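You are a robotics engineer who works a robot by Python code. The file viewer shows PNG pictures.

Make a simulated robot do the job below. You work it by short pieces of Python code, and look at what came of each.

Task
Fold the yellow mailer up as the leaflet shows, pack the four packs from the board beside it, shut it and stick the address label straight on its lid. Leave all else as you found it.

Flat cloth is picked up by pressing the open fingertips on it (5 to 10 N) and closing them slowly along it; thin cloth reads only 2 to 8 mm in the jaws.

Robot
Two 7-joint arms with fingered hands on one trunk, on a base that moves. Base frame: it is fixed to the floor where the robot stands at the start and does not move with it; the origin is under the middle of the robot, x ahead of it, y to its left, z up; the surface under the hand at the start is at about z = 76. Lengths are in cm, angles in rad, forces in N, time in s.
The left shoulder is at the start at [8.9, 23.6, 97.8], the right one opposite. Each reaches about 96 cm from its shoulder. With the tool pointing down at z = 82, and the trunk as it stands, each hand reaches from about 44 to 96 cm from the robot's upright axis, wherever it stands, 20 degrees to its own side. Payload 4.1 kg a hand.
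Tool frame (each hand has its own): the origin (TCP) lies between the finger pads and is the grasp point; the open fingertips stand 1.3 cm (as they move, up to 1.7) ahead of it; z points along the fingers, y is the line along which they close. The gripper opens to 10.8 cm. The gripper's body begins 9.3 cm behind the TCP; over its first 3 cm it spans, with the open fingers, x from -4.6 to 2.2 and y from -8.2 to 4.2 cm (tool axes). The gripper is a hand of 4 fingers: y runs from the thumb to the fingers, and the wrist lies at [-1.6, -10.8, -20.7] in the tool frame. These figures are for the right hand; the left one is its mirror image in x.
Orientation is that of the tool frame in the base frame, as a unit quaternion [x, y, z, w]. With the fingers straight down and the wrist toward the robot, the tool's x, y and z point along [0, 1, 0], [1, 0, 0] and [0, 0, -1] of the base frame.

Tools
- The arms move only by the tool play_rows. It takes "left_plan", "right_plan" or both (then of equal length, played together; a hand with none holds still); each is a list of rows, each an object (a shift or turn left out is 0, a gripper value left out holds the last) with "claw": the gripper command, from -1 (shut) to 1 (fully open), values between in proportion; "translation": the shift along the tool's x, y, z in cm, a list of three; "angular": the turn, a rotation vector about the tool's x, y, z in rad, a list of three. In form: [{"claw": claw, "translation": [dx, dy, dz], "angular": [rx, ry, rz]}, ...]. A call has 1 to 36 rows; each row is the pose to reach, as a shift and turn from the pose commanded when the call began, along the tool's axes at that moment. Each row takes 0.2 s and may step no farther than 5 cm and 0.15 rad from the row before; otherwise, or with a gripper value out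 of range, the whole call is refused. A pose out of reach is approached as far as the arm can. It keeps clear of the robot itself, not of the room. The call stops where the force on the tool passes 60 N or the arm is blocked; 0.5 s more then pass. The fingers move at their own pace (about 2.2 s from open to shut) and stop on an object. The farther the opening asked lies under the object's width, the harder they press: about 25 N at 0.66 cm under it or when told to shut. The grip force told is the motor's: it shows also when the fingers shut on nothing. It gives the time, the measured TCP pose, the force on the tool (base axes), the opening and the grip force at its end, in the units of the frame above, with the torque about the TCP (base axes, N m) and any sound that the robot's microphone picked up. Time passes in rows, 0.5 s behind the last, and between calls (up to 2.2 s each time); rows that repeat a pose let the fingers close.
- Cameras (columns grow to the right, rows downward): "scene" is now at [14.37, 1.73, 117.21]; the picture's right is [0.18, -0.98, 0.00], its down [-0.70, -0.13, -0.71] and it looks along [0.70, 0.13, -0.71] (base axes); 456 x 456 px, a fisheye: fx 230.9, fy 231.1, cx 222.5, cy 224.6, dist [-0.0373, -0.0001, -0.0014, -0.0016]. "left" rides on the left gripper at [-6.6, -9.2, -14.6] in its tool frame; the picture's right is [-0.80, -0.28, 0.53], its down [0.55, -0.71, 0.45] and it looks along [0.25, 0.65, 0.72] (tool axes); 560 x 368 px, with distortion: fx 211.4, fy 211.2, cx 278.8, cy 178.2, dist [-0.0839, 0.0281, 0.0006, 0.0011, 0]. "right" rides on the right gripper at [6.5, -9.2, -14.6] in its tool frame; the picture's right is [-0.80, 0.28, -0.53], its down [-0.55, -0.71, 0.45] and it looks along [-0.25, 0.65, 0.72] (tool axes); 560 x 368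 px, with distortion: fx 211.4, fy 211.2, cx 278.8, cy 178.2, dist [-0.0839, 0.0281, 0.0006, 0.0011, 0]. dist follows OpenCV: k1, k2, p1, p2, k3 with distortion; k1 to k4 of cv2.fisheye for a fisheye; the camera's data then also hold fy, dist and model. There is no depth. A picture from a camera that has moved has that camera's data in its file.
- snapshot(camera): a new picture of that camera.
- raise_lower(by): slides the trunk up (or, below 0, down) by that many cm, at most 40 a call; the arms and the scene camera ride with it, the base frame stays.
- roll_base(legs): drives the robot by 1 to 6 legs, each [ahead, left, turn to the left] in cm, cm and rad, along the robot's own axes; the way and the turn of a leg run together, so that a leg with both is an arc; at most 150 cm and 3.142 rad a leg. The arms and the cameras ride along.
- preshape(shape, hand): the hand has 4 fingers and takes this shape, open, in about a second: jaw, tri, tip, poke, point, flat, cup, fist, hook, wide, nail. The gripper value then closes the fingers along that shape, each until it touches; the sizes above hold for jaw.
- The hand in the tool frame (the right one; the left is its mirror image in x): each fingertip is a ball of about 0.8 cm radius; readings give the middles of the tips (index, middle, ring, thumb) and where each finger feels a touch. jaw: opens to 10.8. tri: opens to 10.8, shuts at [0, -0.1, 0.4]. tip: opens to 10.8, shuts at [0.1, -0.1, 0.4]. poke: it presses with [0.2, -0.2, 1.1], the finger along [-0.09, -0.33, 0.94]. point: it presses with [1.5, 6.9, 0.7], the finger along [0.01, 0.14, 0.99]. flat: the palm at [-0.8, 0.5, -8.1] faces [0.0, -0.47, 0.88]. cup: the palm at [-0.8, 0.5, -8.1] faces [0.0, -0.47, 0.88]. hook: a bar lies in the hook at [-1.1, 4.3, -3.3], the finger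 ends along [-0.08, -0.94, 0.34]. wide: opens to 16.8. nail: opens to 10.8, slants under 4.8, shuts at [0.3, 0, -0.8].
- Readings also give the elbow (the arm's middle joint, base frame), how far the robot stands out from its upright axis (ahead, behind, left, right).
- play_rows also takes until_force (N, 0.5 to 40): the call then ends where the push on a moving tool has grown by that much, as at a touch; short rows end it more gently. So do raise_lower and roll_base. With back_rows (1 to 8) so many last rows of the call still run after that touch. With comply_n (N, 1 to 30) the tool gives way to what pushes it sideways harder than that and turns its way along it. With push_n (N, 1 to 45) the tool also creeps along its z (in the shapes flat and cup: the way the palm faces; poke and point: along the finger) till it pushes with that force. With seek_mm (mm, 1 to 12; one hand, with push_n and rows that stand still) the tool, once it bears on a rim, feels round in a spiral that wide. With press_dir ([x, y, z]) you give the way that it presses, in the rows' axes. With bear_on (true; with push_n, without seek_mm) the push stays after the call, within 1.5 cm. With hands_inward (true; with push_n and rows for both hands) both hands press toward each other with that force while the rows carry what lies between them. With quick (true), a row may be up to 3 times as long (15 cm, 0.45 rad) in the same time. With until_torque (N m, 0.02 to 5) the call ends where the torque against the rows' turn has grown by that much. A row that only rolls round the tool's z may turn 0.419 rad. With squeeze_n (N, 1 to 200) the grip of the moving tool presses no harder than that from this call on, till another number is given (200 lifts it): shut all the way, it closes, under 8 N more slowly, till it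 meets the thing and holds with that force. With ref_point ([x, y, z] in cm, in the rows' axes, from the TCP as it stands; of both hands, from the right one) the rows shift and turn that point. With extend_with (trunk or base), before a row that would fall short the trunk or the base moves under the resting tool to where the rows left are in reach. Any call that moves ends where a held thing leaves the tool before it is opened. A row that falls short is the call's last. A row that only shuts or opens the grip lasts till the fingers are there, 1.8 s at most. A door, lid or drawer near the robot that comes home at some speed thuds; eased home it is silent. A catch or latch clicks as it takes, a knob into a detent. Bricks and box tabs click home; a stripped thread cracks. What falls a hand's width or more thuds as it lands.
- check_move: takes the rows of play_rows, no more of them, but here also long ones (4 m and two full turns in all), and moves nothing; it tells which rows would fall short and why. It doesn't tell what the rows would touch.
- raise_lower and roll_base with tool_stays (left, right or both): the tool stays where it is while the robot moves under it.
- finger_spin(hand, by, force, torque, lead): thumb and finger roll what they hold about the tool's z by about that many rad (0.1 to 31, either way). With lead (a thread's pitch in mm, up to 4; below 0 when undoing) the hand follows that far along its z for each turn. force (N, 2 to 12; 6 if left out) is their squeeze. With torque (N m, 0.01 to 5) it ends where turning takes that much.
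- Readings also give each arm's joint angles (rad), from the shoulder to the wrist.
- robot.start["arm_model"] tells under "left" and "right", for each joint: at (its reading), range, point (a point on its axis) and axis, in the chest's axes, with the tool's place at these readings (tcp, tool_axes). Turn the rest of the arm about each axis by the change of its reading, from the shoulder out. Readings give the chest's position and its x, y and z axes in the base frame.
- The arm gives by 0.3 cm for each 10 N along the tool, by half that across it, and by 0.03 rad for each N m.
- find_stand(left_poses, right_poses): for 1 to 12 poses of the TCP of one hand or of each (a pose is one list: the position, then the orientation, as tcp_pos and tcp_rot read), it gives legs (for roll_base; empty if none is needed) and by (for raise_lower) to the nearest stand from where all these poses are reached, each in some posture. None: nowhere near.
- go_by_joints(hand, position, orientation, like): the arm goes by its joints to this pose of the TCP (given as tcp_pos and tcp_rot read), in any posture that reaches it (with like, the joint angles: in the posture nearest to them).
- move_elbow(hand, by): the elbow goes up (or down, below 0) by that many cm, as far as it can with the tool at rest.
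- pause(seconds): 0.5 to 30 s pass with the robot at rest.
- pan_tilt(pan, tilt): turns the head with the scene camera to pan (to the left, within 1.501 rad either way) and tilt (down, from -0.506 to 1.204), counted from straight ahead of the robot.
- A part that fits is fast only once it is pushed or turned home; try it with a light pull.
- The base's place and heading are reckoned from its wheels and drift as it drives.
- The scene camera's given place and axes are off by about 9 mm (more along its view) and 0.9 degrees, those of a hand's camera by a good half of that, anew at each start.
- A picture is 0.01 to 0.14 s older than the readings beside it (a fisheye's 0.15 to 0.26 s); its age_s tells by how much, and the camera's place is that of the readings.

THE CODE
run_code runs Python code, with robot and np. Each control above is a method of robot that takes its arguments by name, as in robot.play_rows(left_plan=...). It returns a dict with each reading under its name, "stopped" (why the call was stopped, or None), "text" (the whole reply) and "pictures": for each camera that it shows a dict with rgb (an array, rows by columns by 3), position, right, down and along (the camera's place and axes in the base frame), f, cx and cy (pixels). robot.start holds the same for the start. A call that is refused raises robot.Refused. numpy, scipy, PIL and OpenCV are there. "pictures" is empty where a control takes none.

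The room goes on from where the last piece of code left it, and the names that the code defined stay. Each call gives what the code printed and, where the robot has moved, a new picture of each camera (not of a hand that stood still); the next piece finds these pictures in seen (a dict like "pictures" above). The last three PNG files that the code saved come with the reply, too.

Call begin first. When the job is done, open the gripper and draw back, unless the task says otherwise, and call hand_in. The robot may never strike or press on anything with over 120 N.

Request:
begin()

```text
The code runs in /workdir/runs/start0.
clock: 0.0
left_tcp_pos: [56.75, 38.89, 102.67]
left_tcp_rot: [0.707, 0.707, -0.001, 0.0]
left_force: [-0.4, 0.0, 1.0]
left_wrist_torque: [0.0, 0.0, -0.01]
left_width: 10.76
left_grip_force: 0.1
left_shape: jaw
left_fingertips: [[-0.85, 6.1, 0.32], [0.97, 6.11, 0.37], [2.79, 6.26, -0.02], [0.73, -6.12, 0.17]]
left_joint angles: [1.018, 1.379, -0.222, 2.079, 1.429, -1.787, 0.829]
left_elbow: [26.58, 57.82, 100.83]
right_tcp_pos: [55.51, -8.56, 104.41]
right_tcp_rot: [0.707, 0.707, -0.001, 0.0]
right_force: [0.6, 0.1, -0.2]
right_wrist_torque: [0.0, 0.0, 0.03]
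right_width: 10.76
right_grip_force: 0.2
right_shape: jaw
right_fingertips: [[0.87, 6.11, 0.4], [-1.04, 6.18, 0.34], [-2.79, 6.31, 0.03], [-0.71, -6.11, 0.14]]
right_joint angles: [1.782, 0.956, -0.909, 1.751, -1.738, 1.785, -2.002]
right_elbow: [40.09, -40.95, 113.82]
trunk travel left (down, up): [-47.5, 46.5]
robot x, y, heading: [-0.15, 0.04, -0.005]
stands out: [64.9, 28.9, 65.9, 48.5]
chest position: [0.37, 0.11, 96.82]
chest axes: [[1.0, 0.0, -0.0039], [0.0, 1.0, -0.0011], [0.0039, 0.0011, 1.0]]
head pan, tilt: [0.178, 0.782]
at 0 s; pictures: scene, right, left
```

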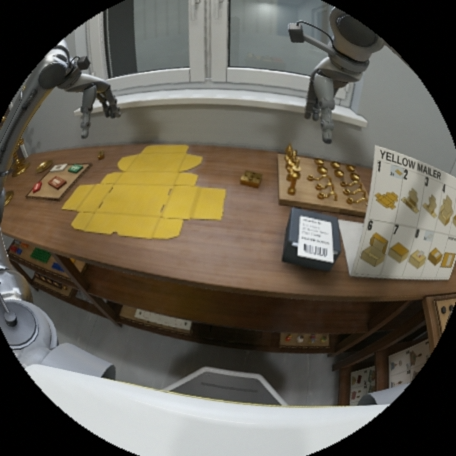

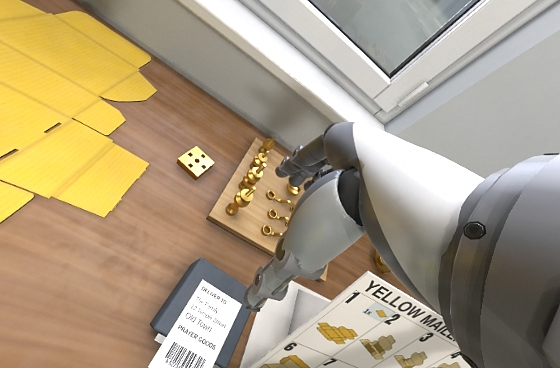

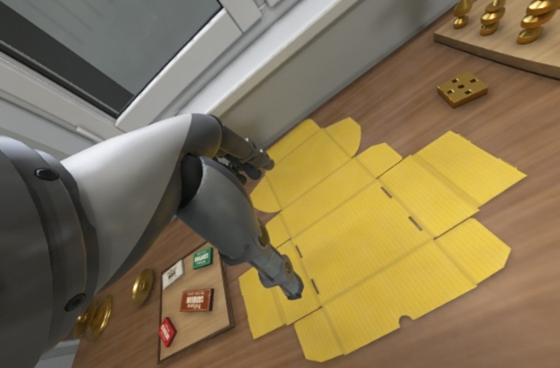

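```python
import numpy as np, cv2, json
from PIL import Image
print(robot.start.keys())
for k,v in robot.start['pictures'].items():
    print(k,{kk:(vv if kk!='rgb' else vv.shape) for kk,vv in v.items()})
print(robot.start['arm_model'])
def up(img,box=None,s=3,name='a.png'):
    if box: img=img[box[1]:box[3],box[0]:box[2]]
    im=cv2.resize(img,None,fx=s,fy=s,interpolation=cv2.INTER_CUBIC)
    Image.fromarray(im).save(name)
P=robot.start['pictures']
up(P['scene']['rgb'],(330,130,456,300),6,'a.png')
up(P['scene']['rgb'],(0,120,260,280),4,'b.png')
up(P['left']['rgb'],(140,90,560,368),3,'c.png')
```

```text
dict_keys(['stopped', 'text', 'clock', 'left_tcp_pos', 'left_tcp_rot', 'left_force', 'left_wrist_torque', 'left_width', 'left_grip_force', 'left_shape', 'left_fingertips', 'left_joint angles', 'left_elbow', 'right_tcp_pos', 'right_tcp_rot', 'right_force', 'right_wrist_torque', 'right_width', 'right_grip_force', 'right_shape', 'right_fingertips', 'right_joint angles', 'right_elbow', 'trunk travel left (down, up)', 'robot x, y, heading', 'stands out', 'chest position', 'chest axes', 'head pan, tilt', 'pictures', 'arm_model'])
scene {'position': array([ 14.37,   1.73, 117.21]), 'right': array([ 1.777e-01, -9.841e-01,  4.000e-04]), 'down': array([-0.6961, -0.1259, -0.7069]), 'along': array([ 0.6956,  0.1254, -0.7074]), 'f': 230.9, 'cx': 222.5, 'cy': 224.6, 'fy': 231.1, 'dist': array([-0.0373, -0.0001, -0.0014, -0.0016]), 'model': 'fisheye', 'age_s': 0.174, 'rgb': (456, 456, 3)}
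right {'position': array([ 46.27,  -1.96, 119.08]), 'right': array([ 0.284 , -0.7978,  0.5319]), 'down': array([-0.7066, -0.5492, -0.4463]), 'along': array([ 0.6481, -0.2491, -0.7196]), 'f': 211.4, 'cx': 278.8, 'cy': 178.2, 'fy': 211.2, 'dist': array([-0.0839,  0.0281,  0.0006,  0.0011,  0.    ]), 'model': 'radial', 'age_s': 0.064, 'rgb': (368, 560, 3)}
left {'position': array([ 47.37,  32.4 , 117.37]), 'right': array([-0.2838, -0.7988, -0.5305]), 'down': array([-0.7064,  0.5483, -0.4475]), 'along': array([ 0.6483,  0.2477, -0.7199]), 'f': 211.4, 'cx': 278.8, 'cy': 178.2, 'fy': 211.2, 'dist': array([-0.0839,  0.0281,  0.0006,  0.0011,  0.    ]), 'model': 'radial', 'age_s': 0.067, 'rgb': (368, 560, 3)}
{'left': {'at': [1.01683, 1.37898, -0.22078, 2.07886, 1.43012, -1.78739, 0.82886], 'range': [[-1.15192, 2.96706], [-0.40143, 2.56563], [-2.56563, 2.56563], [0.03491, 2.51327], [-2.86234, 2.86234], [-2.00713, 2.00713], [-3.00197, 3.00197]], 'point': [[6.63, 16.46, 0.07], [8.47, 23.52, 1.07], [13.08, 34.03, 1.37], [25.97, 57.58, 4.16], [32.28, 52.01, 11.28], [44.95, 40.24, 27.01], [48.29, 40.25, 22.64]], 'axis': [[0.0011, -0.955, -0.2965], [0.523, -0.2522, 0.8142], [-0.4015, -0.9155, -0.0257], [0.619, -0.2506, -0.7443], [-0.3944, 0.7204, -0.5705], [-0.5856, -0.6755, -0.4481], [-0.6069, -0.0011, 0.7948]], 'slides': [False, False, False, False, False, False, False], 'tcp': [55.9, 38.65, 6.38], 'tool_axes': [[-0.0004, 1.0, 0.001], [1.0, 0.0004, 0.0063], [0.0063, 0.001, -1.0]]}, 'right': {'at': [1.7825, 0.95592, -0.91019, 1.75126, -1.73765, 1.78477, -2.00259], 'range': [[-1.15192, 2.96706], [-0.40143, 2.56563], [-2.56563, 2.56563], [0.03491, 2.51327], [-2.86234, 2.86234], [-2.00713, 2.00713], [-3.00197, 3.00197]], 'point': [[6.63, -16.67, 0.04], [8.74, -23.25, 2.55], [17.63, -29.38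, 6.48], [39.43, -41.16, 17.17], [44.09, -32.98, 22.92], [43.78, -10.34, 28.71], [47.12, -10.33, 24.34]], 'axis': [[-0.0011, -0.9557, 0.2945], [0.2137, -0.2879, -0.9335], [0.7735, -0.5339, 0.3417], [-0.5349, -0.2605, 0.8038], [0.1958, 0.8872, 0.4178], [-0.7217, 0.4188, -0.5512], [0.6072, 0.0008, -0.7945]], 'slides': [False, False, False, False, False, False, False], 'tcp': [54.74, -8.7, 8.09], 'tool_axes': [[-0.0002, 1.0, 0.0008], [1.0, 0.0002, 0.0068], [0.0068, 0.0008, -1.0]]}}
at 0 s; pictures: a.png, b.png, c.png
```

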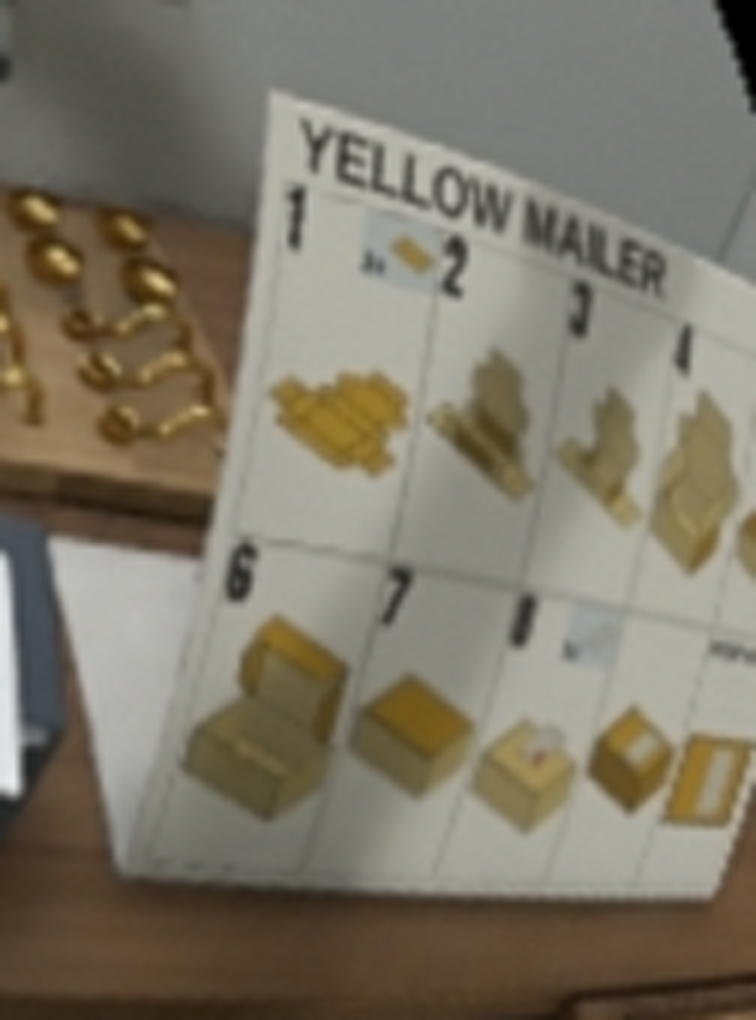

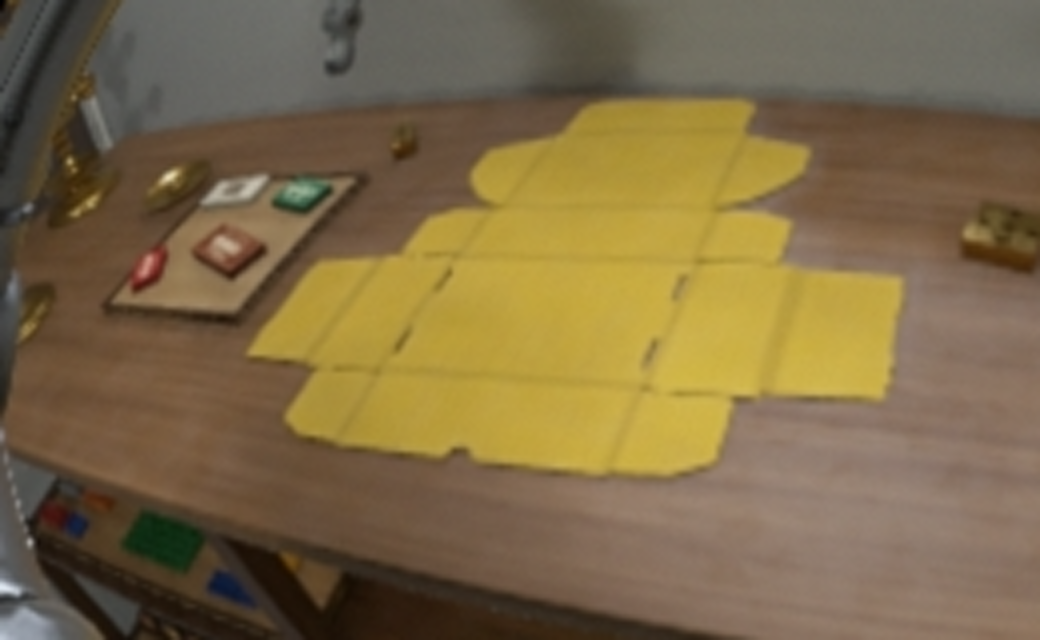

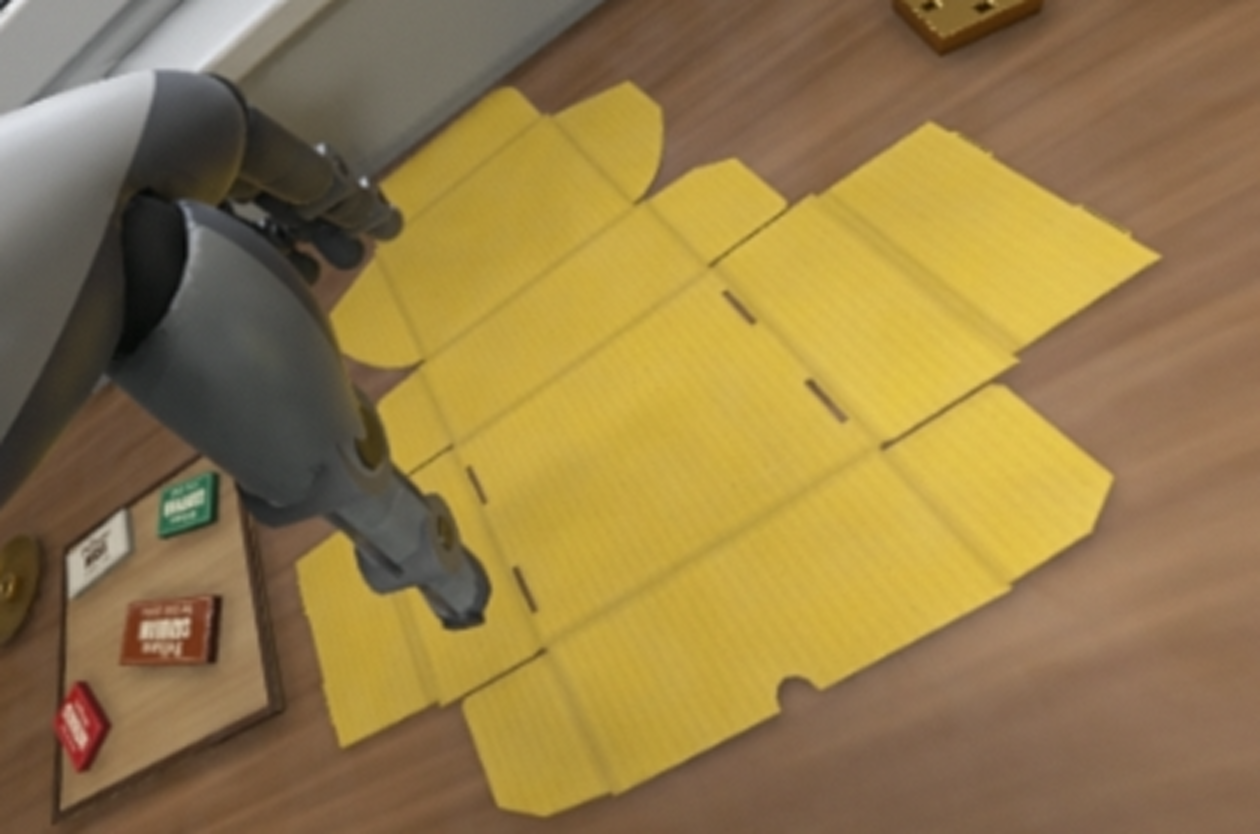

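```python
from scipy.spatial.transform import Rotation as Rot, Slerp
S={'r':robot.start}
def upd(r):
    S['r']=r
    return r
def camR(c): return np.stack([c['right'],c['down'],c['along']],1)
def ray(c,uv):
    uv=np.array(uv,float).reshape(-1,1,2)
    K=np.array([[c['f'],0,c['cx']],[0,c.get('fy',c['f']),c['cy']],[0,0,1]])
    if c.get('model')=='fisheye':
        n=cv2.fisheye.undistortPoints(uv,K,np.array(c['dist'],float))
    else:
        n=cv2.undistortPointsIter(uv,K,np.array(c['dist'],float),None,None,(cv2.TERM_CRITERIA_COUNT|cv2.TERM_CRITERIA_EPS,100,1e-9))
    n=n.reshape(-1,2)
    d=np.c_[n,np.ones(len(n))]@camR(c).T
    return d/np.linalg.norm(d,axis=1,keepdims=True)
def bp(c,uv,z=76.0):
    d=ray(c,uv); p=np.array(c['position'])
    t=(z-p[2])/d[:,2]
    return p+d*t[:,None]
def proj(c,X):
    X=np.array(X,float).reshape(-1,3)
    Y=(X-c['position'])@camR(c)
    if c.get('model')=='fisheye':
        r=np.hypot(Y[:,0],Y[:,1]); th=np.arctan2(r,Y[:,2]); k=c['dist']
        td=th*(1+k[0]*th**2+k[1]*th**4+k[2]*th**6+k[3]*th**8)
        s=td/np.maximum(r,1e-9)
        return np.c_[c['f']*Y[:,0]*s+c['cx'],c['fy']*Y[:,1]*s+c['cy']]
    z=np.maximum(Y[:,2],1e-3)
    x=Y[:,0]/z;y=Y[:,1]/z;k1,k2,p1,p2,k3=c['dist']
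    r2=x*x+y*y; g=1+k1*r2+k2*r2*r2+k3*r2**3
    xd=x*g+2*p1*x*y+p2*(r2+2*x*x); yd=y*g+p1*(r2+2*y*y)+2*p2*x*y
    return np.c_[c['f']*xd+c['cx'],c['fy']*yd+c['cy']]
def tri(obs):
    A=np.zeros((3,3));b=np.zeros(3)
    L=[]
    for c,uv in obs:
        d=ray(c,uv)[0];p=np.array(c['position']);M=np.eye(3)-np.outer(d,d);A+=M;b+=M@p;L.append((M,p))
    X=np.linalg.solve(A,b)
    return X,[float(np.linalg.norm(M@(X-p))) for M,p in L]
def ortho(c,xr,yr,z=76.0,s=20,name=None,grid=5):
    # top view: up = +x, left = +y
    xs=np.arange(xr[1],xr[0],-1/s);ys=np.arange(yr[1],yr[0],-1/s)
    Xg,Yg=np.meshgrid(xs,ys,indexing='ij')
    uv=proj(c,np.c_[Xg.ravel(),Yg.ravel(),np.full(Xg.size,z)]).reshape(*Xg.shape,2).astype(np.float32)
    im=cv2.remap(c['rgb'],uv[...,0],uv[...,1],cv2.INTER_CUBIC)
    im=np.ascontiguousarray(im)
    if grid:
        for x in np.arange(np.ceil(xr[0]/grid)*grid,xr[1],grid):
            r=int(round((xr[1]-x)*s)); 
            ov=im.copy();cv2.line(ov,(0,r),(im.shape[1],r),(0,255,255),1);im=cv2.addWeighted(ov,.35,im,.65,0)
            cv2.putText(im,'%g'%x,(2,r-2),cv2.FONT_HERSHEY_SIMPLEX,.45,(255,255,255),1)
        for y in np.arange(np.ceil(yr[0]/grid)*grid,yr[1],grid):
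            r=int(round((yr[1]-y)*s)); 
            ov=im.copy();cv2.line(ov,(r,0),(r,im.shape[0]),(0,255,255),1);im=cv2.addWeighted(ov,.35,im,.65,0)
            cv2.putText(im,'%g'%y,(r+2,12),cv2.FONT_HERSHEY_SIMPLEX,.45,(255,255,255),1)
    if name: Image.fromarray(im).save(name)
    return im
P0=robot.start['pictures']
ortho(P0['left'],(25,90),(-15,65),name='a.png',s=14)
ortho(P0['scene'],(15,90),(-60,70),name='b.png',s=9)
r=robot.pan_tilt(pan=-0.7,tilt=0.6)
c=robot.snapshot(camera='scene')
print(c.keys()); print(r['text'])
```

```text
dict_keys(['stopped', 'text', 'taken', 'pictures'])
clock: 1.6
left_tcp_pos: [56.79, 38.88, 102.65]
left_tcp_rot: [0.707, 0.707, -0.001, 0.0]
left_force: [0.0, -0.4, 1.4]
left_wrist_torque: [-0.02, 0.01, 0.02]
left_width: 10.76
left_grip_force: 0.1
left_shape: jaw
left_fingertips: [[-0.85, 6.1, 0.32], [0.97, 6.11, 0.37], [2.79, 6.26, -0.02], [0.73, -6.12, 0.17]]
left_joint angles: [1.018, 1.379, -0.222, 2.077, 1.429, -1.787, 0.829]
left_elbow: [26.58, 57.82, 100.83]
right_tcp_pos: [55.54, -8.57, 104.44]
right_tcp_rot: [0.707, 0.707, -0.001, 0.0]
right_force: [0.3, -0.4, 0.1]
right_wrist_torque: [-0.01, -0.03, 0.02]
right_width: 10.76
right_grip_force: 0.1
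right_shape: jaw
right_fingertips: [[0.87, 6.11, 0.4], [-1.04, 6.18, 0.34], [-2.79, 6.31, 0.03], [-0.71, -6.11, 0.14]]
right_joint angles: [1.784, 0.955, -0.911, 1.749, -1.737, 1.785, -2.005]
right_elbow: [40.09, -40.95, 113.82]
trunk travel left (down, up): [-47.5, 46.5]
robot x, y, heading: [-0.15, 0.04, -0.005]
stands out: [64.9, 28.9, 65.9, 48.5]
chest position: [0.37, 0.11, 96.82]
chest axes: [[1.0, 0.0, -0.0039], [0.0, 1.0, -0.001], [0.0039, 0.001, 1.0]]
head pan, tilt: [-0.7, 0.599]
at 2 s; pictures: scene, a.png, b.png
```

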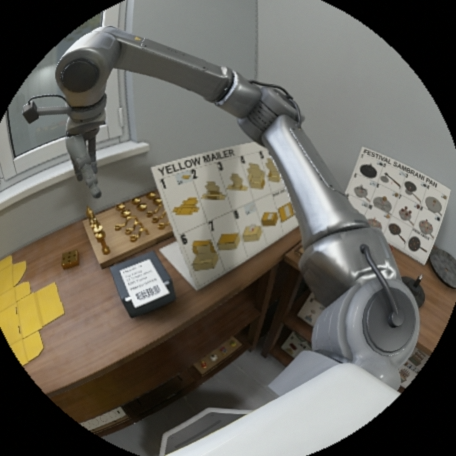

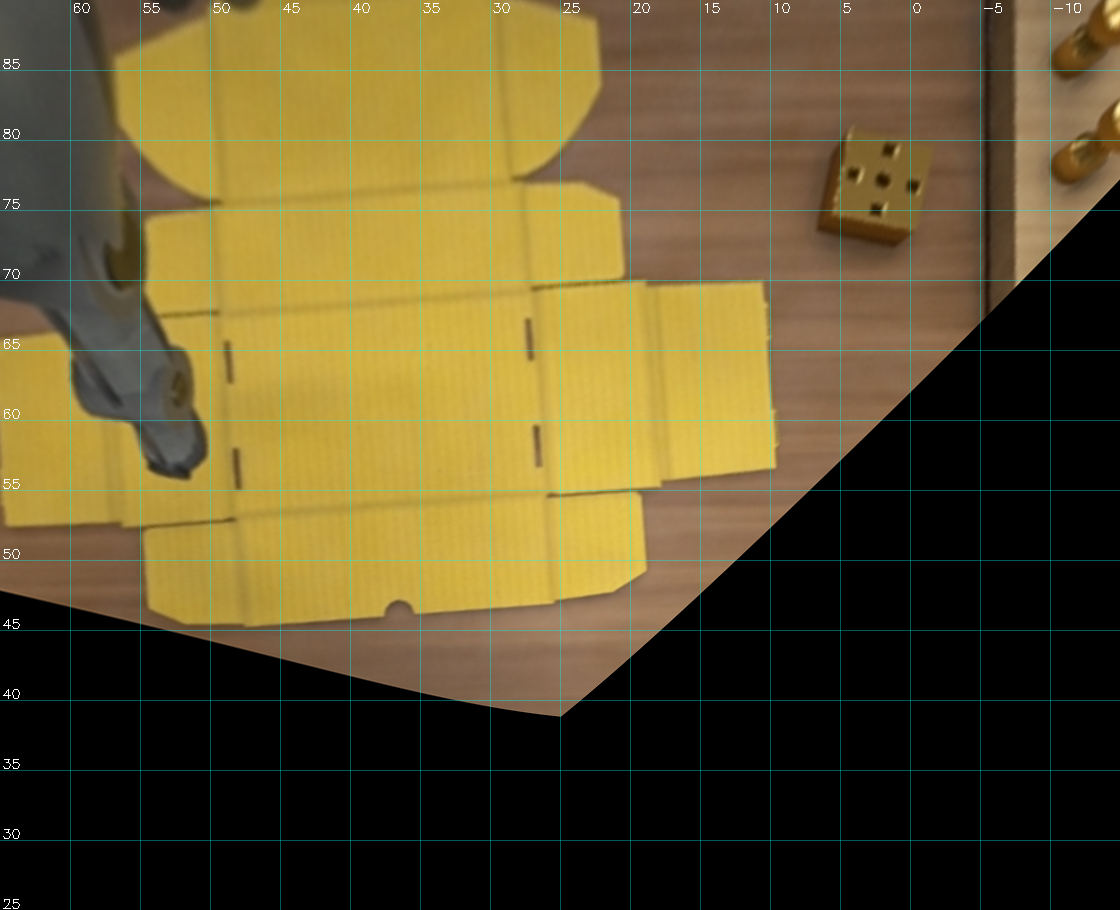

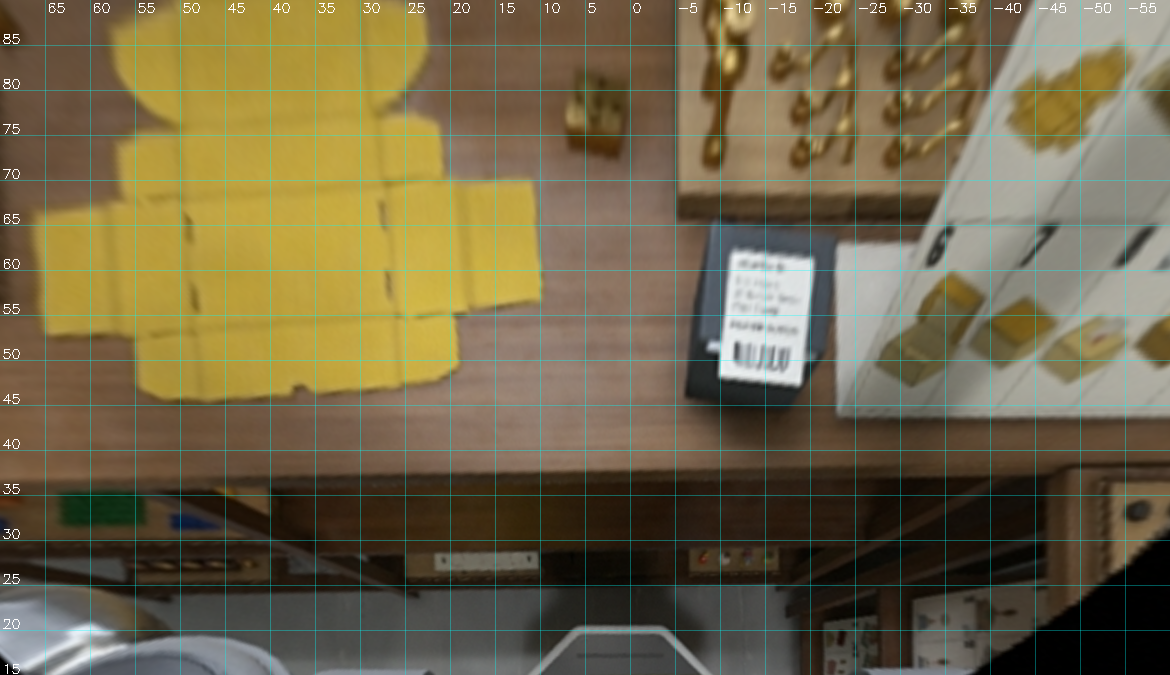

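```python
np.set_printoptions(precision=2,suppress=True,linewidth=160)
sc=seen['scene']
up(sc['rgb'],(140,130,320,300),6,'a.png')
print(tri([(P0['right'],(367,271)),(P0['scene'],(375,145)),(sc,(151,167))]))
print(bp(sc,[(195,290),(300,230),(159,250)]))
def pose(h,r=None):
    r=r or S['r']
    return np.array(r[h+'_tcp_pos'],float),Rot.from_quat(r[h+'_tcp_rot'])
CMD={}
def sync(h=None):
    for hh in ([h] if h else ['left','right']): CMD[hh]=pose(hh)
upd(r);sync()
RD=Rot.from_matrix(np.array([[0,1,0],[1,0,0],[0,0,-1]]).T)
def Rz(a): return Rot.from_rotvec([0,0,np.radians(a)])
def Ry(a): return Rot.from_rotvec([0,np.radians(a),0])
def Rx(a): return Rot.from_rotvec([np.radians(a),0,0])
def interp(p0,R0,p1,R1,step=4.0,ang=0.13,n=None):
    p0=np.array(p0,float);p1=np.array(p1,float)
    rv=(R0.inv()*R1).as_rotvec()
    if n is None: n=max(1,int(np.ceil(max(np.linalg.norm(p1-p0)/step,np.linalg.norm(rv)/ang)-1e-9)))
    return [(p0+(p1-p0)*i/n,R0*Rot.from_rotvec(rv*i/n)) for i in range(1,n+1)]
def mkrows(h,poses,claw=None,base=None):
    p0,R0=base or CMD[h]
    rows=[]
    for i,q in enumerate(poses):
        d={'translation':[float(v) for v in R0.inv().apply(np.array(q[0])-p0)],'angular':[float(v) for v in (R0.inv()*q[1]).as_rotvec()]}
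        if len(q)>2 and q[2] is not None: d['claw']=float(q[2])
        elif claw is not None: d['claw']=float(claw)
        rows.append(d)
    return rows
def brief(r,hs=('left','right')):
    s='t=%.1f stop=%s'%(r['clock'],r['stopped'])
    for h in hs:
        s+='\n  %s p=%s F=%s T=%s w=%.2f g=%.1f el=%s'%(h[0],np.array(r[h+'_tcp_pos']),np.array(r[h+'_force']),np.array(r[h+'_wrist_torque']),r[h+'_width'],r[h+'_grip_force'],np.array(r[h+'_elbow']).round())
        for k in r:
            if k.startswith(h) and ('touch' in k or 'feel' in k): s+=' %s=%s'%(k,r[k])
    known=set(robot.start.keys())
    for k in r:
        if k not in known and not ('touch' in k or 'feel' in k): s+='\n  %s: %s'%(k,r[k])
    print(s)
def chk(h,p,R):
    rows=mkrows(h,interp(*CMD[h],p,R,step=12,ang=.3))
    r=robot.check_move(**{h+'_plan':rows});return r['text']
CAMOFF={'right':(np.array([6.5,-9.2,-14.6]),np.array([[-0.80,0.28,-0.53],[-0.55,-0.71,0.45],[-0.25,0.65,0.72]]).T),
        'left':(np.array([-6.6,-9.2,-14.6]),np.array([[-0.80,-0.28,0.53],[0.55,-0.71,0.45],[0.25,0.65,0.72]]).T)}
for R_ in [Rz(-60)*Ry(-20)*RD, Rz(-45)*Ry(-30)*RD]:
    print(R_.apply(CAMOFF['right'][1].T), R_.apply(CAMOFF['right'][0]))
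```

```text
(array([ 57.53, -23.06, 102.35]), [0.5567225242707827, 0.3556840388976944, 0.7750017022947074])
[[ 43.97 -23.86  76.  ]
 [ 41.96 -64.39  76.  ]
 [ 62.69 -24.02  76.  ]]
[[-0.65 -0.47  0.59]
 [-0.73  0.17 -0.67]
 [ 0.21 -0.87 -0.45]] [-1.19 15.06 10.57]
[[-0.58 -0.55  0.6 ]
 [-0.66 -0.11 -0.74]
 [ 0.48 -0.83 -0.3 ]] [-6.2  15.39  8.04]
at 2 s; pictures: a.png
```

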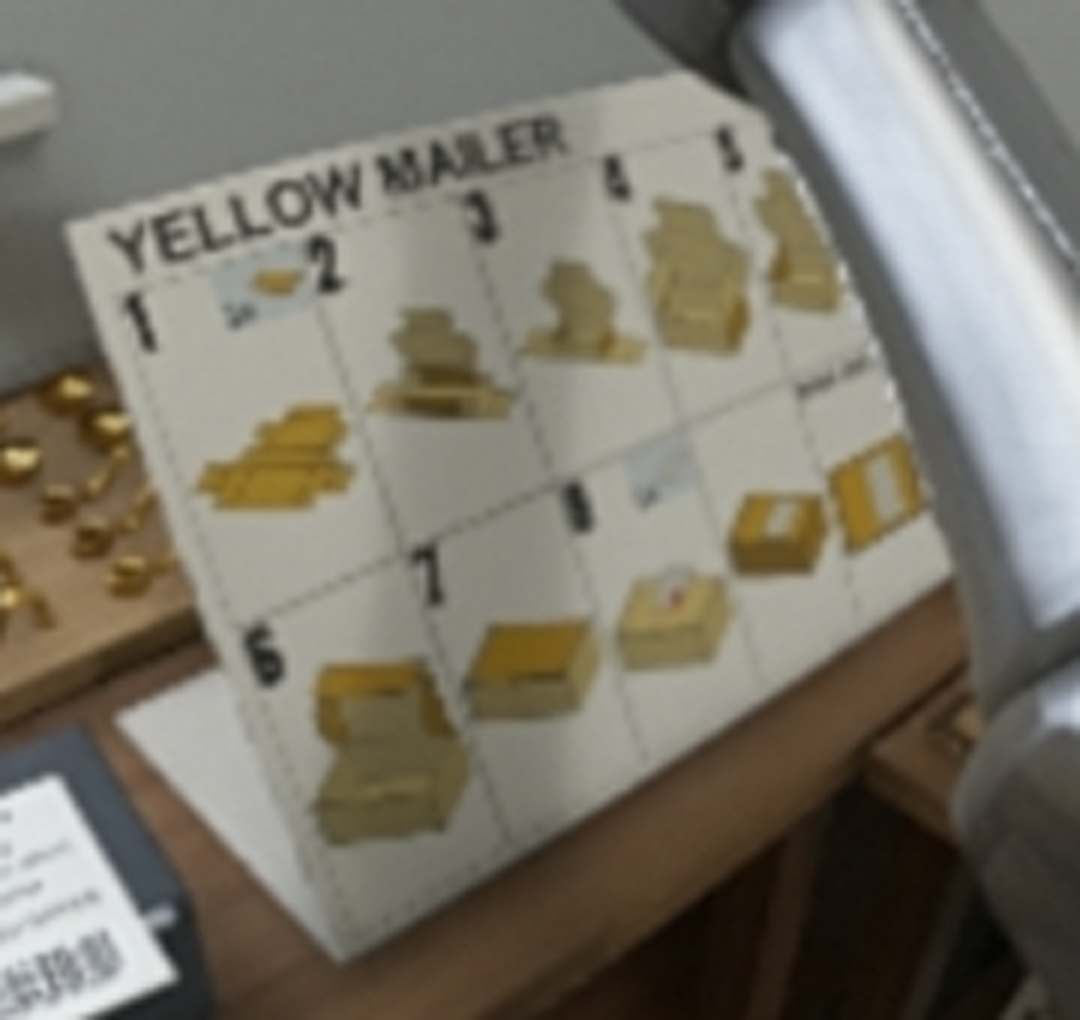

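```python
print(bp(sc,[(430,262),(345,205),(290,258),(420,280),(450,265)]))
ortho(sc,(-30,70),(-110,0),name='a.png',s=8,grid=10)
for p,R_ in [((36,-36,93),RD),((36,-40,93),Rz(-20)*RD),((34,-48,93),Rz(-20)*RD)]:
    print(chk('right',p,R_))
```

```text
[[ -7.01 -89.95  76.  ]
 [ 38.5  -96.8   76.  ]
 [ 36.02 -50.55  76.  ]
 [ -3.86 -75.21  76.  ]
 [-18.87 -98.    76.  ]]
every row is in reach
right fingertips at the last pose, as now bent (base frame): [[42.0, -35.1, 92.6], [42.1, -37.0, 92.6], [42.1, -38.8, 93.0], [29.8, -36.7, 92.8]]
every row is in reach
right fingertips at the last pose, as now bent (base frame): [[42.0, -41.2, 92.6], [41.4, -43.1, 92.6], [40.8, -44.8, 93.0], [30.0, -38.6, 92.8]]
every row is in reach
right fingertips at the last pose, as now bent (base frame): [[40.0, -49.2, 92.6], [39.4, -51.1, 92.6], [38.8, -52.8, 93.0], [28.0, -46.6, 92.8]]
at 2 s; pictures: scene, a.png
```

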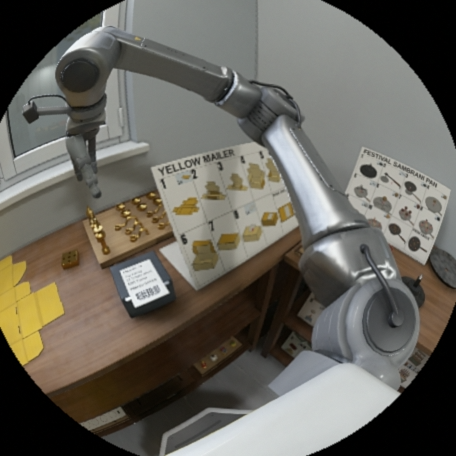

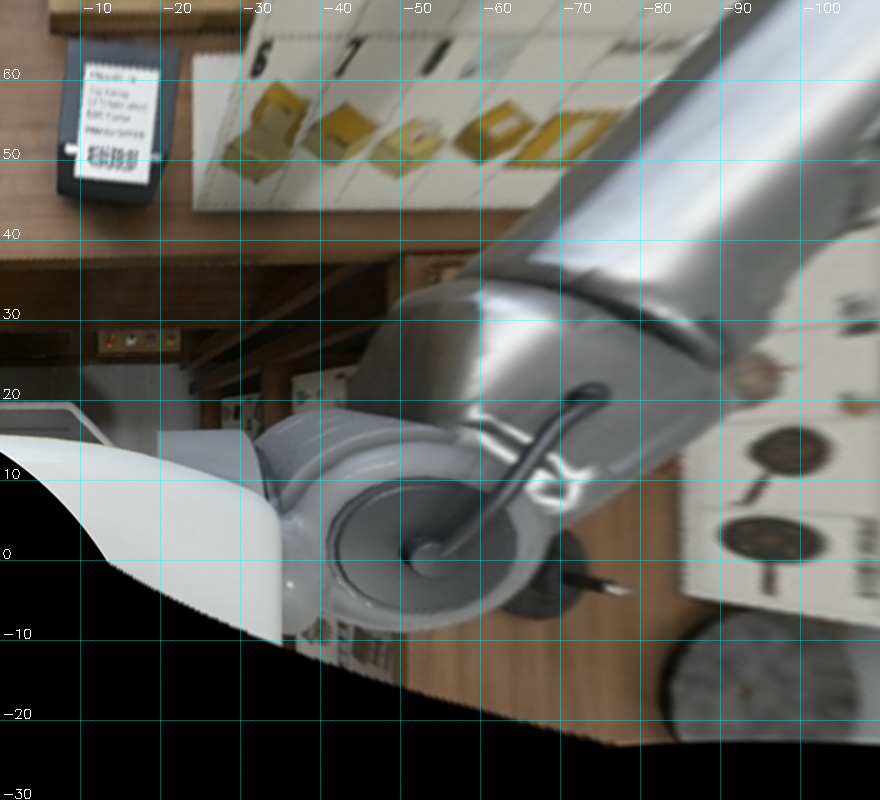

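```python
def play(L=None,R=None,cl=None,cr=None,quiet=False,**kw):
    # L,R lists of (p,Rot[,claw]); splits in chunks of 36
    n=max(len(L or []),len(R or []))
    if L and len(L)<n: L=L+[L[-1]]*(n-len(L))
    if R and len(R)<n: R=R+[R[-1]]*(n-len(R))
    i=0
    while i<n:
        a={}
        if L: a['left_plan']=mkrows('left',L[i:i+36],cl)
        if R: a['right_plan']=mkrows('right',R[i:i+36],cr)
        r=upd(robot.play_rows(**a,**kw))
        for h,Q in (('left',L),('right',R)):
            if Q:
                q=Q[i:i+36][-1]
                if r['stopped'] or any(k in kw for k in('push_n','comply_n')): sync(h)
                else:
                    CMD[h]=(np.array(q[0],float),q[1])
                    pm,Rm=pose(h)
                    e=np.linalg.norm(pm-q[0]);ea=(Rm.inv()*q[1]).magnitude()
                    if e>0.6 or ea>0.05: print('!! %s off by %.2f cm %.3f rad'%(h,e,ea))
        if r['stopped']: break
        i+=36
    if not quiet: brief(r,[h for h,Q in (('left',L),('right',R)) if Q])
    return r
def path(h,wps,step=4.0,ang=0.13,start=None):
    p,R_=start or CMD[h];out=[]
    for w in wps:
        p1=np.array(w[0],float);R1=w[1] if len(w)>1 and w[1] is not None else R_
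        seg=interp(p,R_,p1,R1,step,ang)
        if len(w)>2: seg=[(a,b,w[2]) for a,b in seg]
        out+=seg;p,R_=p1,R1
    return out
def go(h,*wps,step=4.0,ang=0.13,claw=None,**kw):
    Q=path(h,wps,step,ang)
    return play(L=Q,cl=claw,**kw) if h=='left' else play(R=Q,cr=claw,**kw)
r=go('right',((42,-18,104),RD),((34,-38,99),Rz(-10)*Ry(-15)*RD))
print(r['text'])
```

```text
t=5.0 stop=None
  r p=[ 34.1  -37.81  99.15] F=[ 0.  -1.  -0.3] T=[-0.01 -0.01 -0.05] w=10.76 g=0.0 el=[ -9. -55. 111.]
  right joints allow a turn about the tool's z of: [0.698, -0.349]
clock: 5.0
left_tcp_pos: [56.68, 38.76, 102.64]
left_tcp_rot: [0.707, 0.707, -0.001, 0.0]
left_force: [0.2, 0.6, -0.1]
left_wrist_torque: [0.01, 0.01, 0.0]
left_width: 10.76
left_grip_force: 0.0
left_shape: jaw
left_fingertips: [[-0.85, 6.1, 0.32], [0.97, 6.11, 0.37], [2.79, 6.26, -0.02], [0.73, -6.12, 0.17]]
left_joint angles: [1.021, 1.375, -0.227, 2.072, 1.428, -1.789, 0.826]
left_elbow: [26.32, 57.42, 100.77]
right_tcp_pos: [34.1, -37.81, 99.15]
right_tcp_rot: [0.759, 0.638, 0.085, 0.1]
right_force: [0.0, -1.0, -0.3]
right_wrist_torque: [-0.01, -0.01, -0.05]
right_width: 10.76
right_grip_force: 0.0
right_shape: jaw
right_fingertips: [[0.87, 6.11, 0.4], [-1.04, 6.18, 0.34], [-2.79, 6.31, 0.03], [-0.71, -6.11, 0.14]]
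right_joint angles: [1.571, 2.436, -0.977, 2.461, -1.393, 1.086, -2.386]
right_elbow: [-9.03, -54.82, 110.58]
right joints allow a turn about the tool's z of: [0.698, -0.349]
trunk travel left (down, up): [-47.5, 46.5]
robot x, y, heading: [-0.15, 0.04, -0.005]
stands out: [64.9, 28.9, 65.7, 63.4]
chest position: [0.17, -0.01, 96.86]
chest axes: [[1.0, 0.0, -0.0019], [0.0, 1.0, 0.0], [0.0019, 0.0, 1.0]]
head pan, tilt: [-0.7, 0.599]
at 5 s; pictures: scene, right
```

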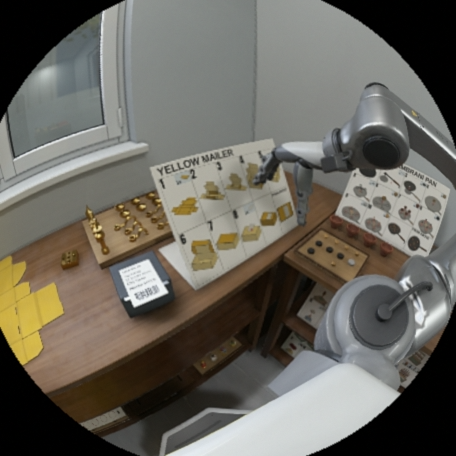

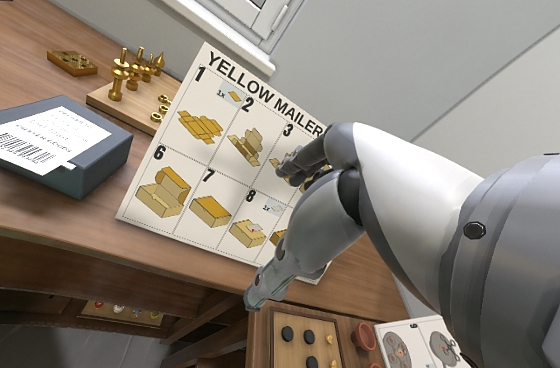

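```python
def rect(c,O,U,V,w,hh,s=25,name='a.png'):
    a=np.arange(0,w,1/s);b=np.arange(0,hh,1/s)
    B,A=np.meshgrid(b,a,indexing='ij')
    X=np.array(O)+A.reshape(-1,1)*np.array(U)+B.reshape(-1,1)*np.array(V)
    uv=proj(c,X).reshape(*A.shape,2).astype(np.float32)
    im=cv2.remap(c['rgb'],uv[...,0],uv[...,1],cv2.INTER_CUBIC)
    if name: Image.fromarray(im).save(name)
    return im
def snap(cam):
    return robot.snapshot(camera=cam)['pictures'][cam]
V=np.array([44-57.5,0,76-102.3]);V/=np.linalg.norm(V)
O=np.array([57.5,-22,102.3])-V*1
r=go('right',((41,-50,98),Rz(-10)*Ry(-15)*RD))
l1=snap('right');rect(l1,O,(0,-1,0),V,46,32,28,'a.png')
r=go('right',((42,-66,98),Rz(-15)*Ry(-15)*RD))
l2=snap('right');rect(l2,O,(0,-1,0),V,46,32,28,'b.png')
```

```text
t=6.4 stop=None
  r p=[ 40.87 -49.96  98.35] F=[-0.1  0.6  0.2] T=[-0.02  0.    0.02] w=10.76 g=0.0 el=[ -7. -56. 110.]
  right joints allow a turn about the tool's z of: [1.396, -0.175]
!! right off by 5.14 cm 0.029 rad
t=8.6 stop=None
  r p=[ 41.66 -60.87  98.17] F=[ 1.2  0.5 -0.8] T=[-0.01 -0.02  0.  ] w=10.76 g=0.0 el=[ -4. -59. 100.]
  right hand out of reach, approached as far as the arm can: row 4 (row 4: joint 7 at its end (1 is at the shoulder); short by 2.0 cm and 0.017 rad)
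  right joints allow a turn about the tool's z of: [1.745, 0.0]
at 9 s; pictures: scene, right, a.png, b.png
```

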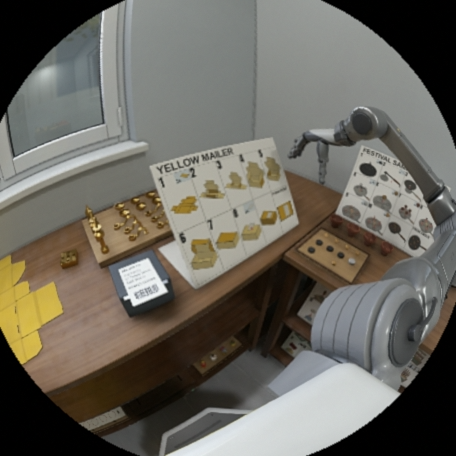

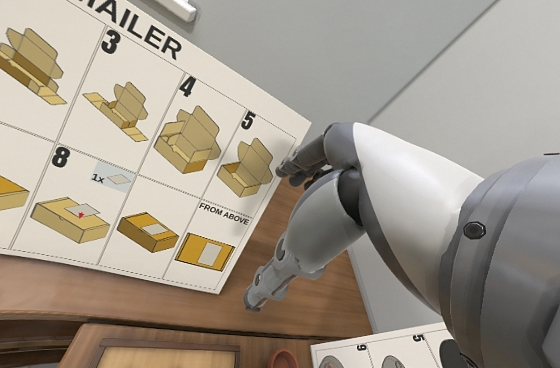

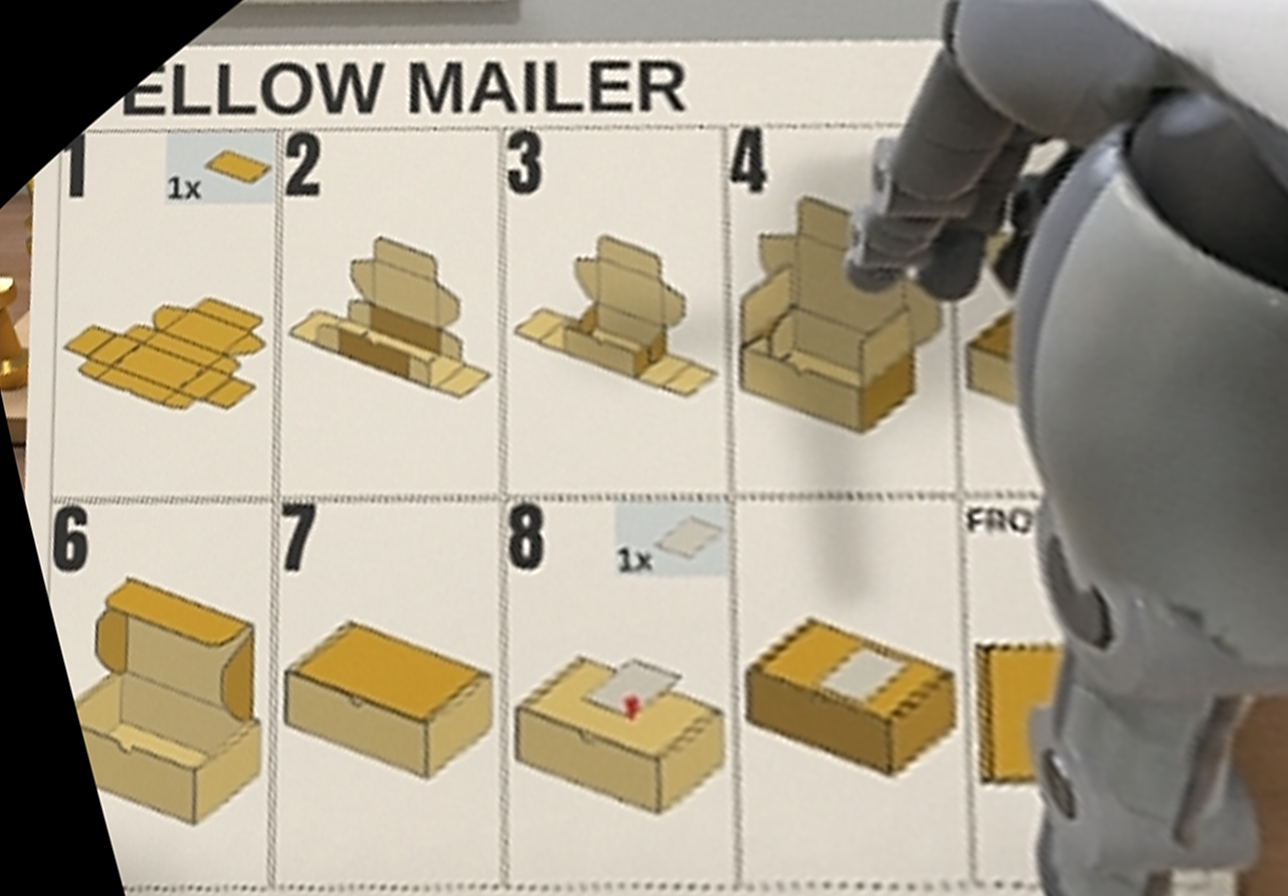

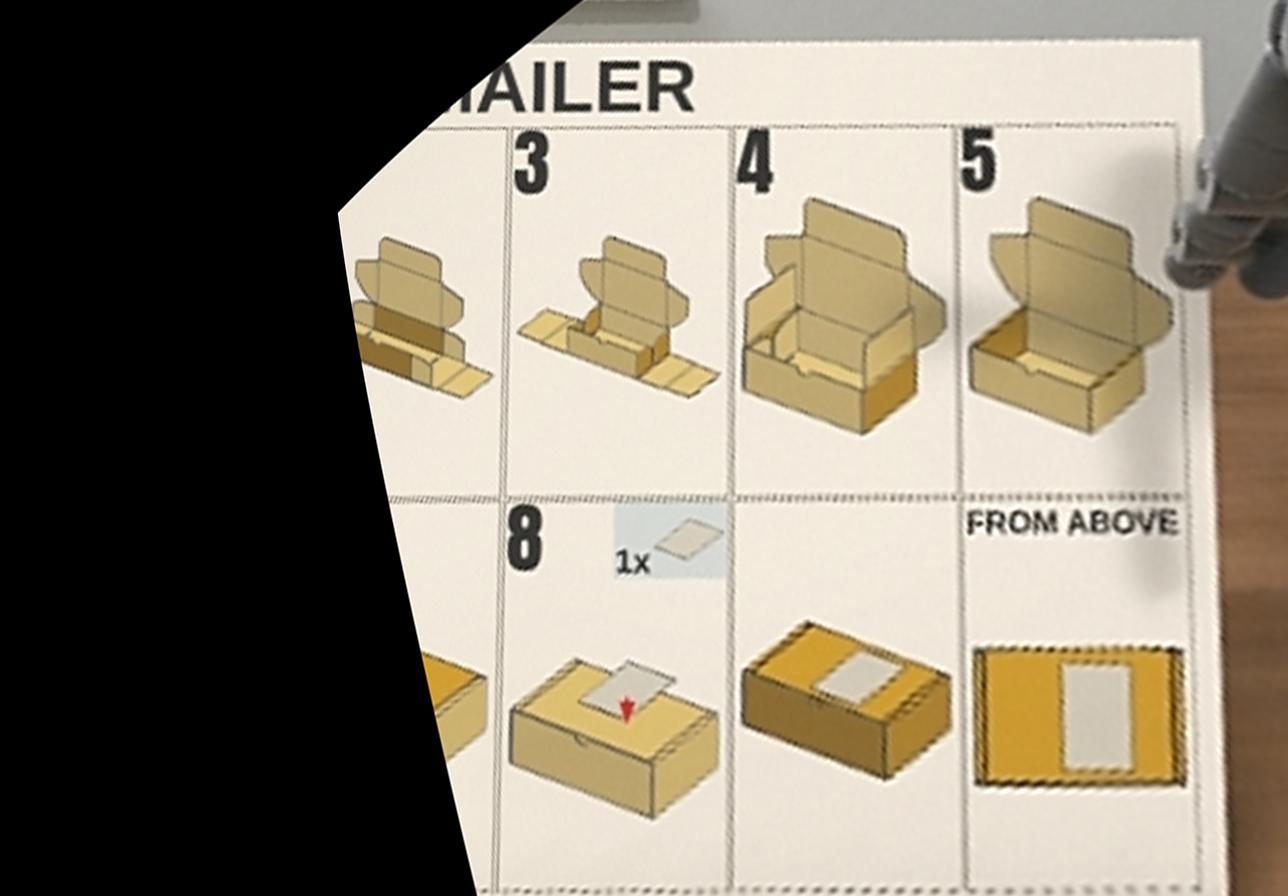

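```python
sync()
r=go('right',((36,-45,101),Rz(-5)*Ry(-10)*RD),((42,-22,105),RD),((52,-15,105),RD))
r=upd(robot.pan_tilt(pan=1.0,tilt=0.8))
s1=snap('scene');up(s1['rgb'],None,2,'a.png')
```

```text
t=12.8 stop=None
  r p=[ 52.12 -14.94 104.92] F=[ 0.1  0.5 -1. ] T=[ 0.02 -0.01  0.  ] w=10.76 g=0.0 el=[ 28. -47. 122.]
  right joints allow a turn about the tool's z of: [5.585, -0.698]
at 15 s; pictures: scene, right, a.png
```

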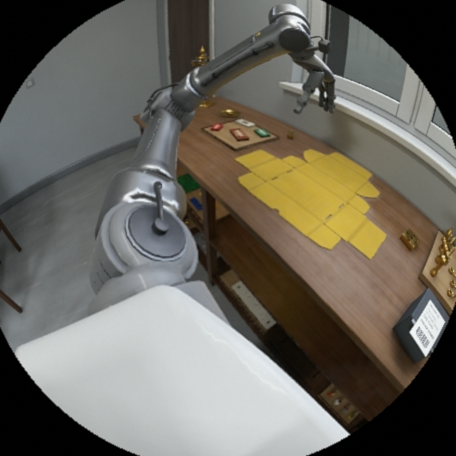

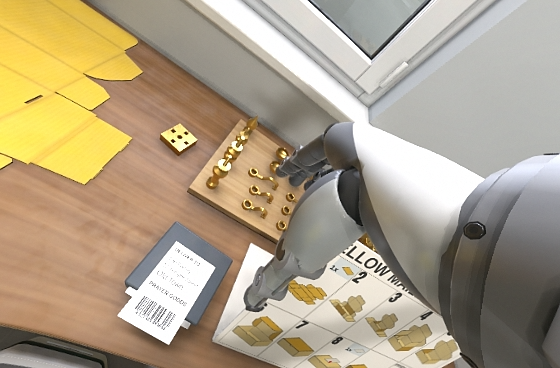

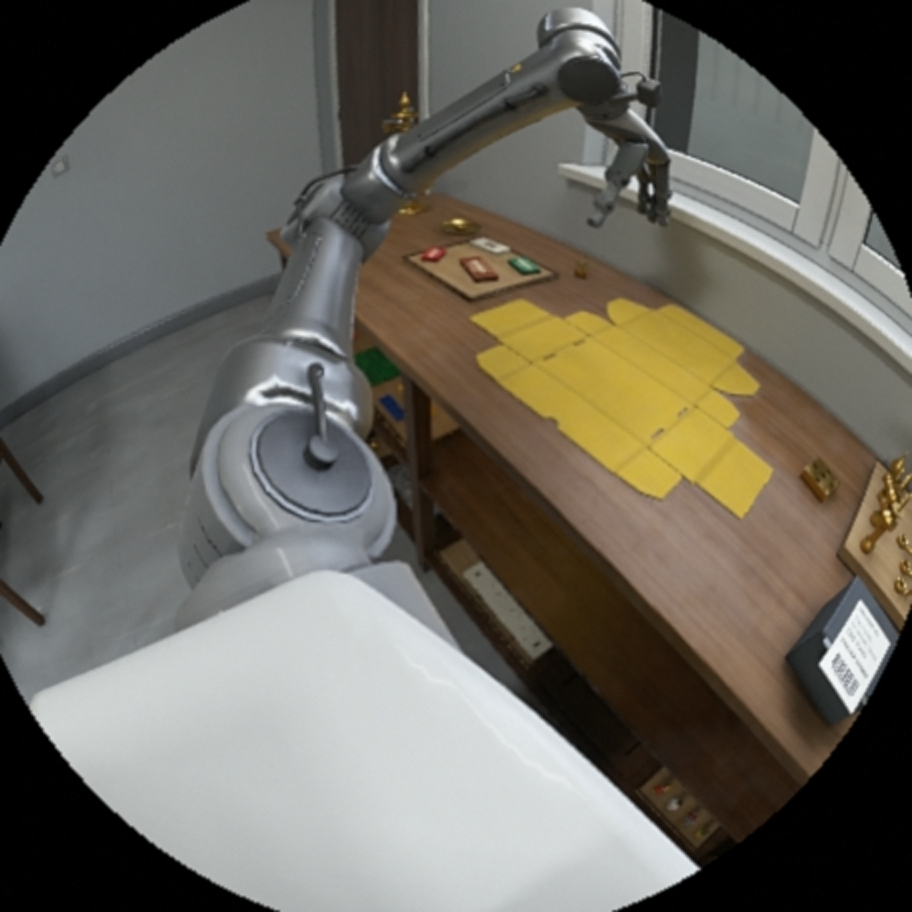

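```python
print(bp(s1,[(205,104),(229,113),(290/1,135)]))
lab0=seen['right']
r=upd(robot.roll_base(legs=[[0,36,0]]));sync();brief(r);print(r['robot x, y, heading'])
r=upd(robot.pan_tilt(pan=0.0,tilt=0.72))
s1=snap('scene');ortho(s1,(30,105),(-5,100),name='a.png',s=12)
c=snap('right');ortho(c,(35,105),(0,75),name='b.png',s=14)
c=snap('left');ortho(c,(35,105),(25,100),name='c.png',s=14)
```

```text
[[ 79.24 135.4   76.  ]
 [ 80.66 110.64  76.  ]
 [ 88.01  71.77  76.  ]]
t=17.4 stop=None
  l p=[ 56.87  74.54 102.69] F=[-0.2 -0.4  0.4] T=[0.05 0.   0.02] w=10.76 g=0.1 el=[ 27.  93. 101.]
  r p=[ 52.26  20.88 104.83] F=[ 0.9 -0.3 -0.4] T=[ 0.02 -0.02 -0.01] w=10.76 g=0.0 el=[ 28. -11. 122.]
[-0.18, 36.02, -0.001]
at 19 s; pictures: scene, right, left, a.png, b.png, c.png
```

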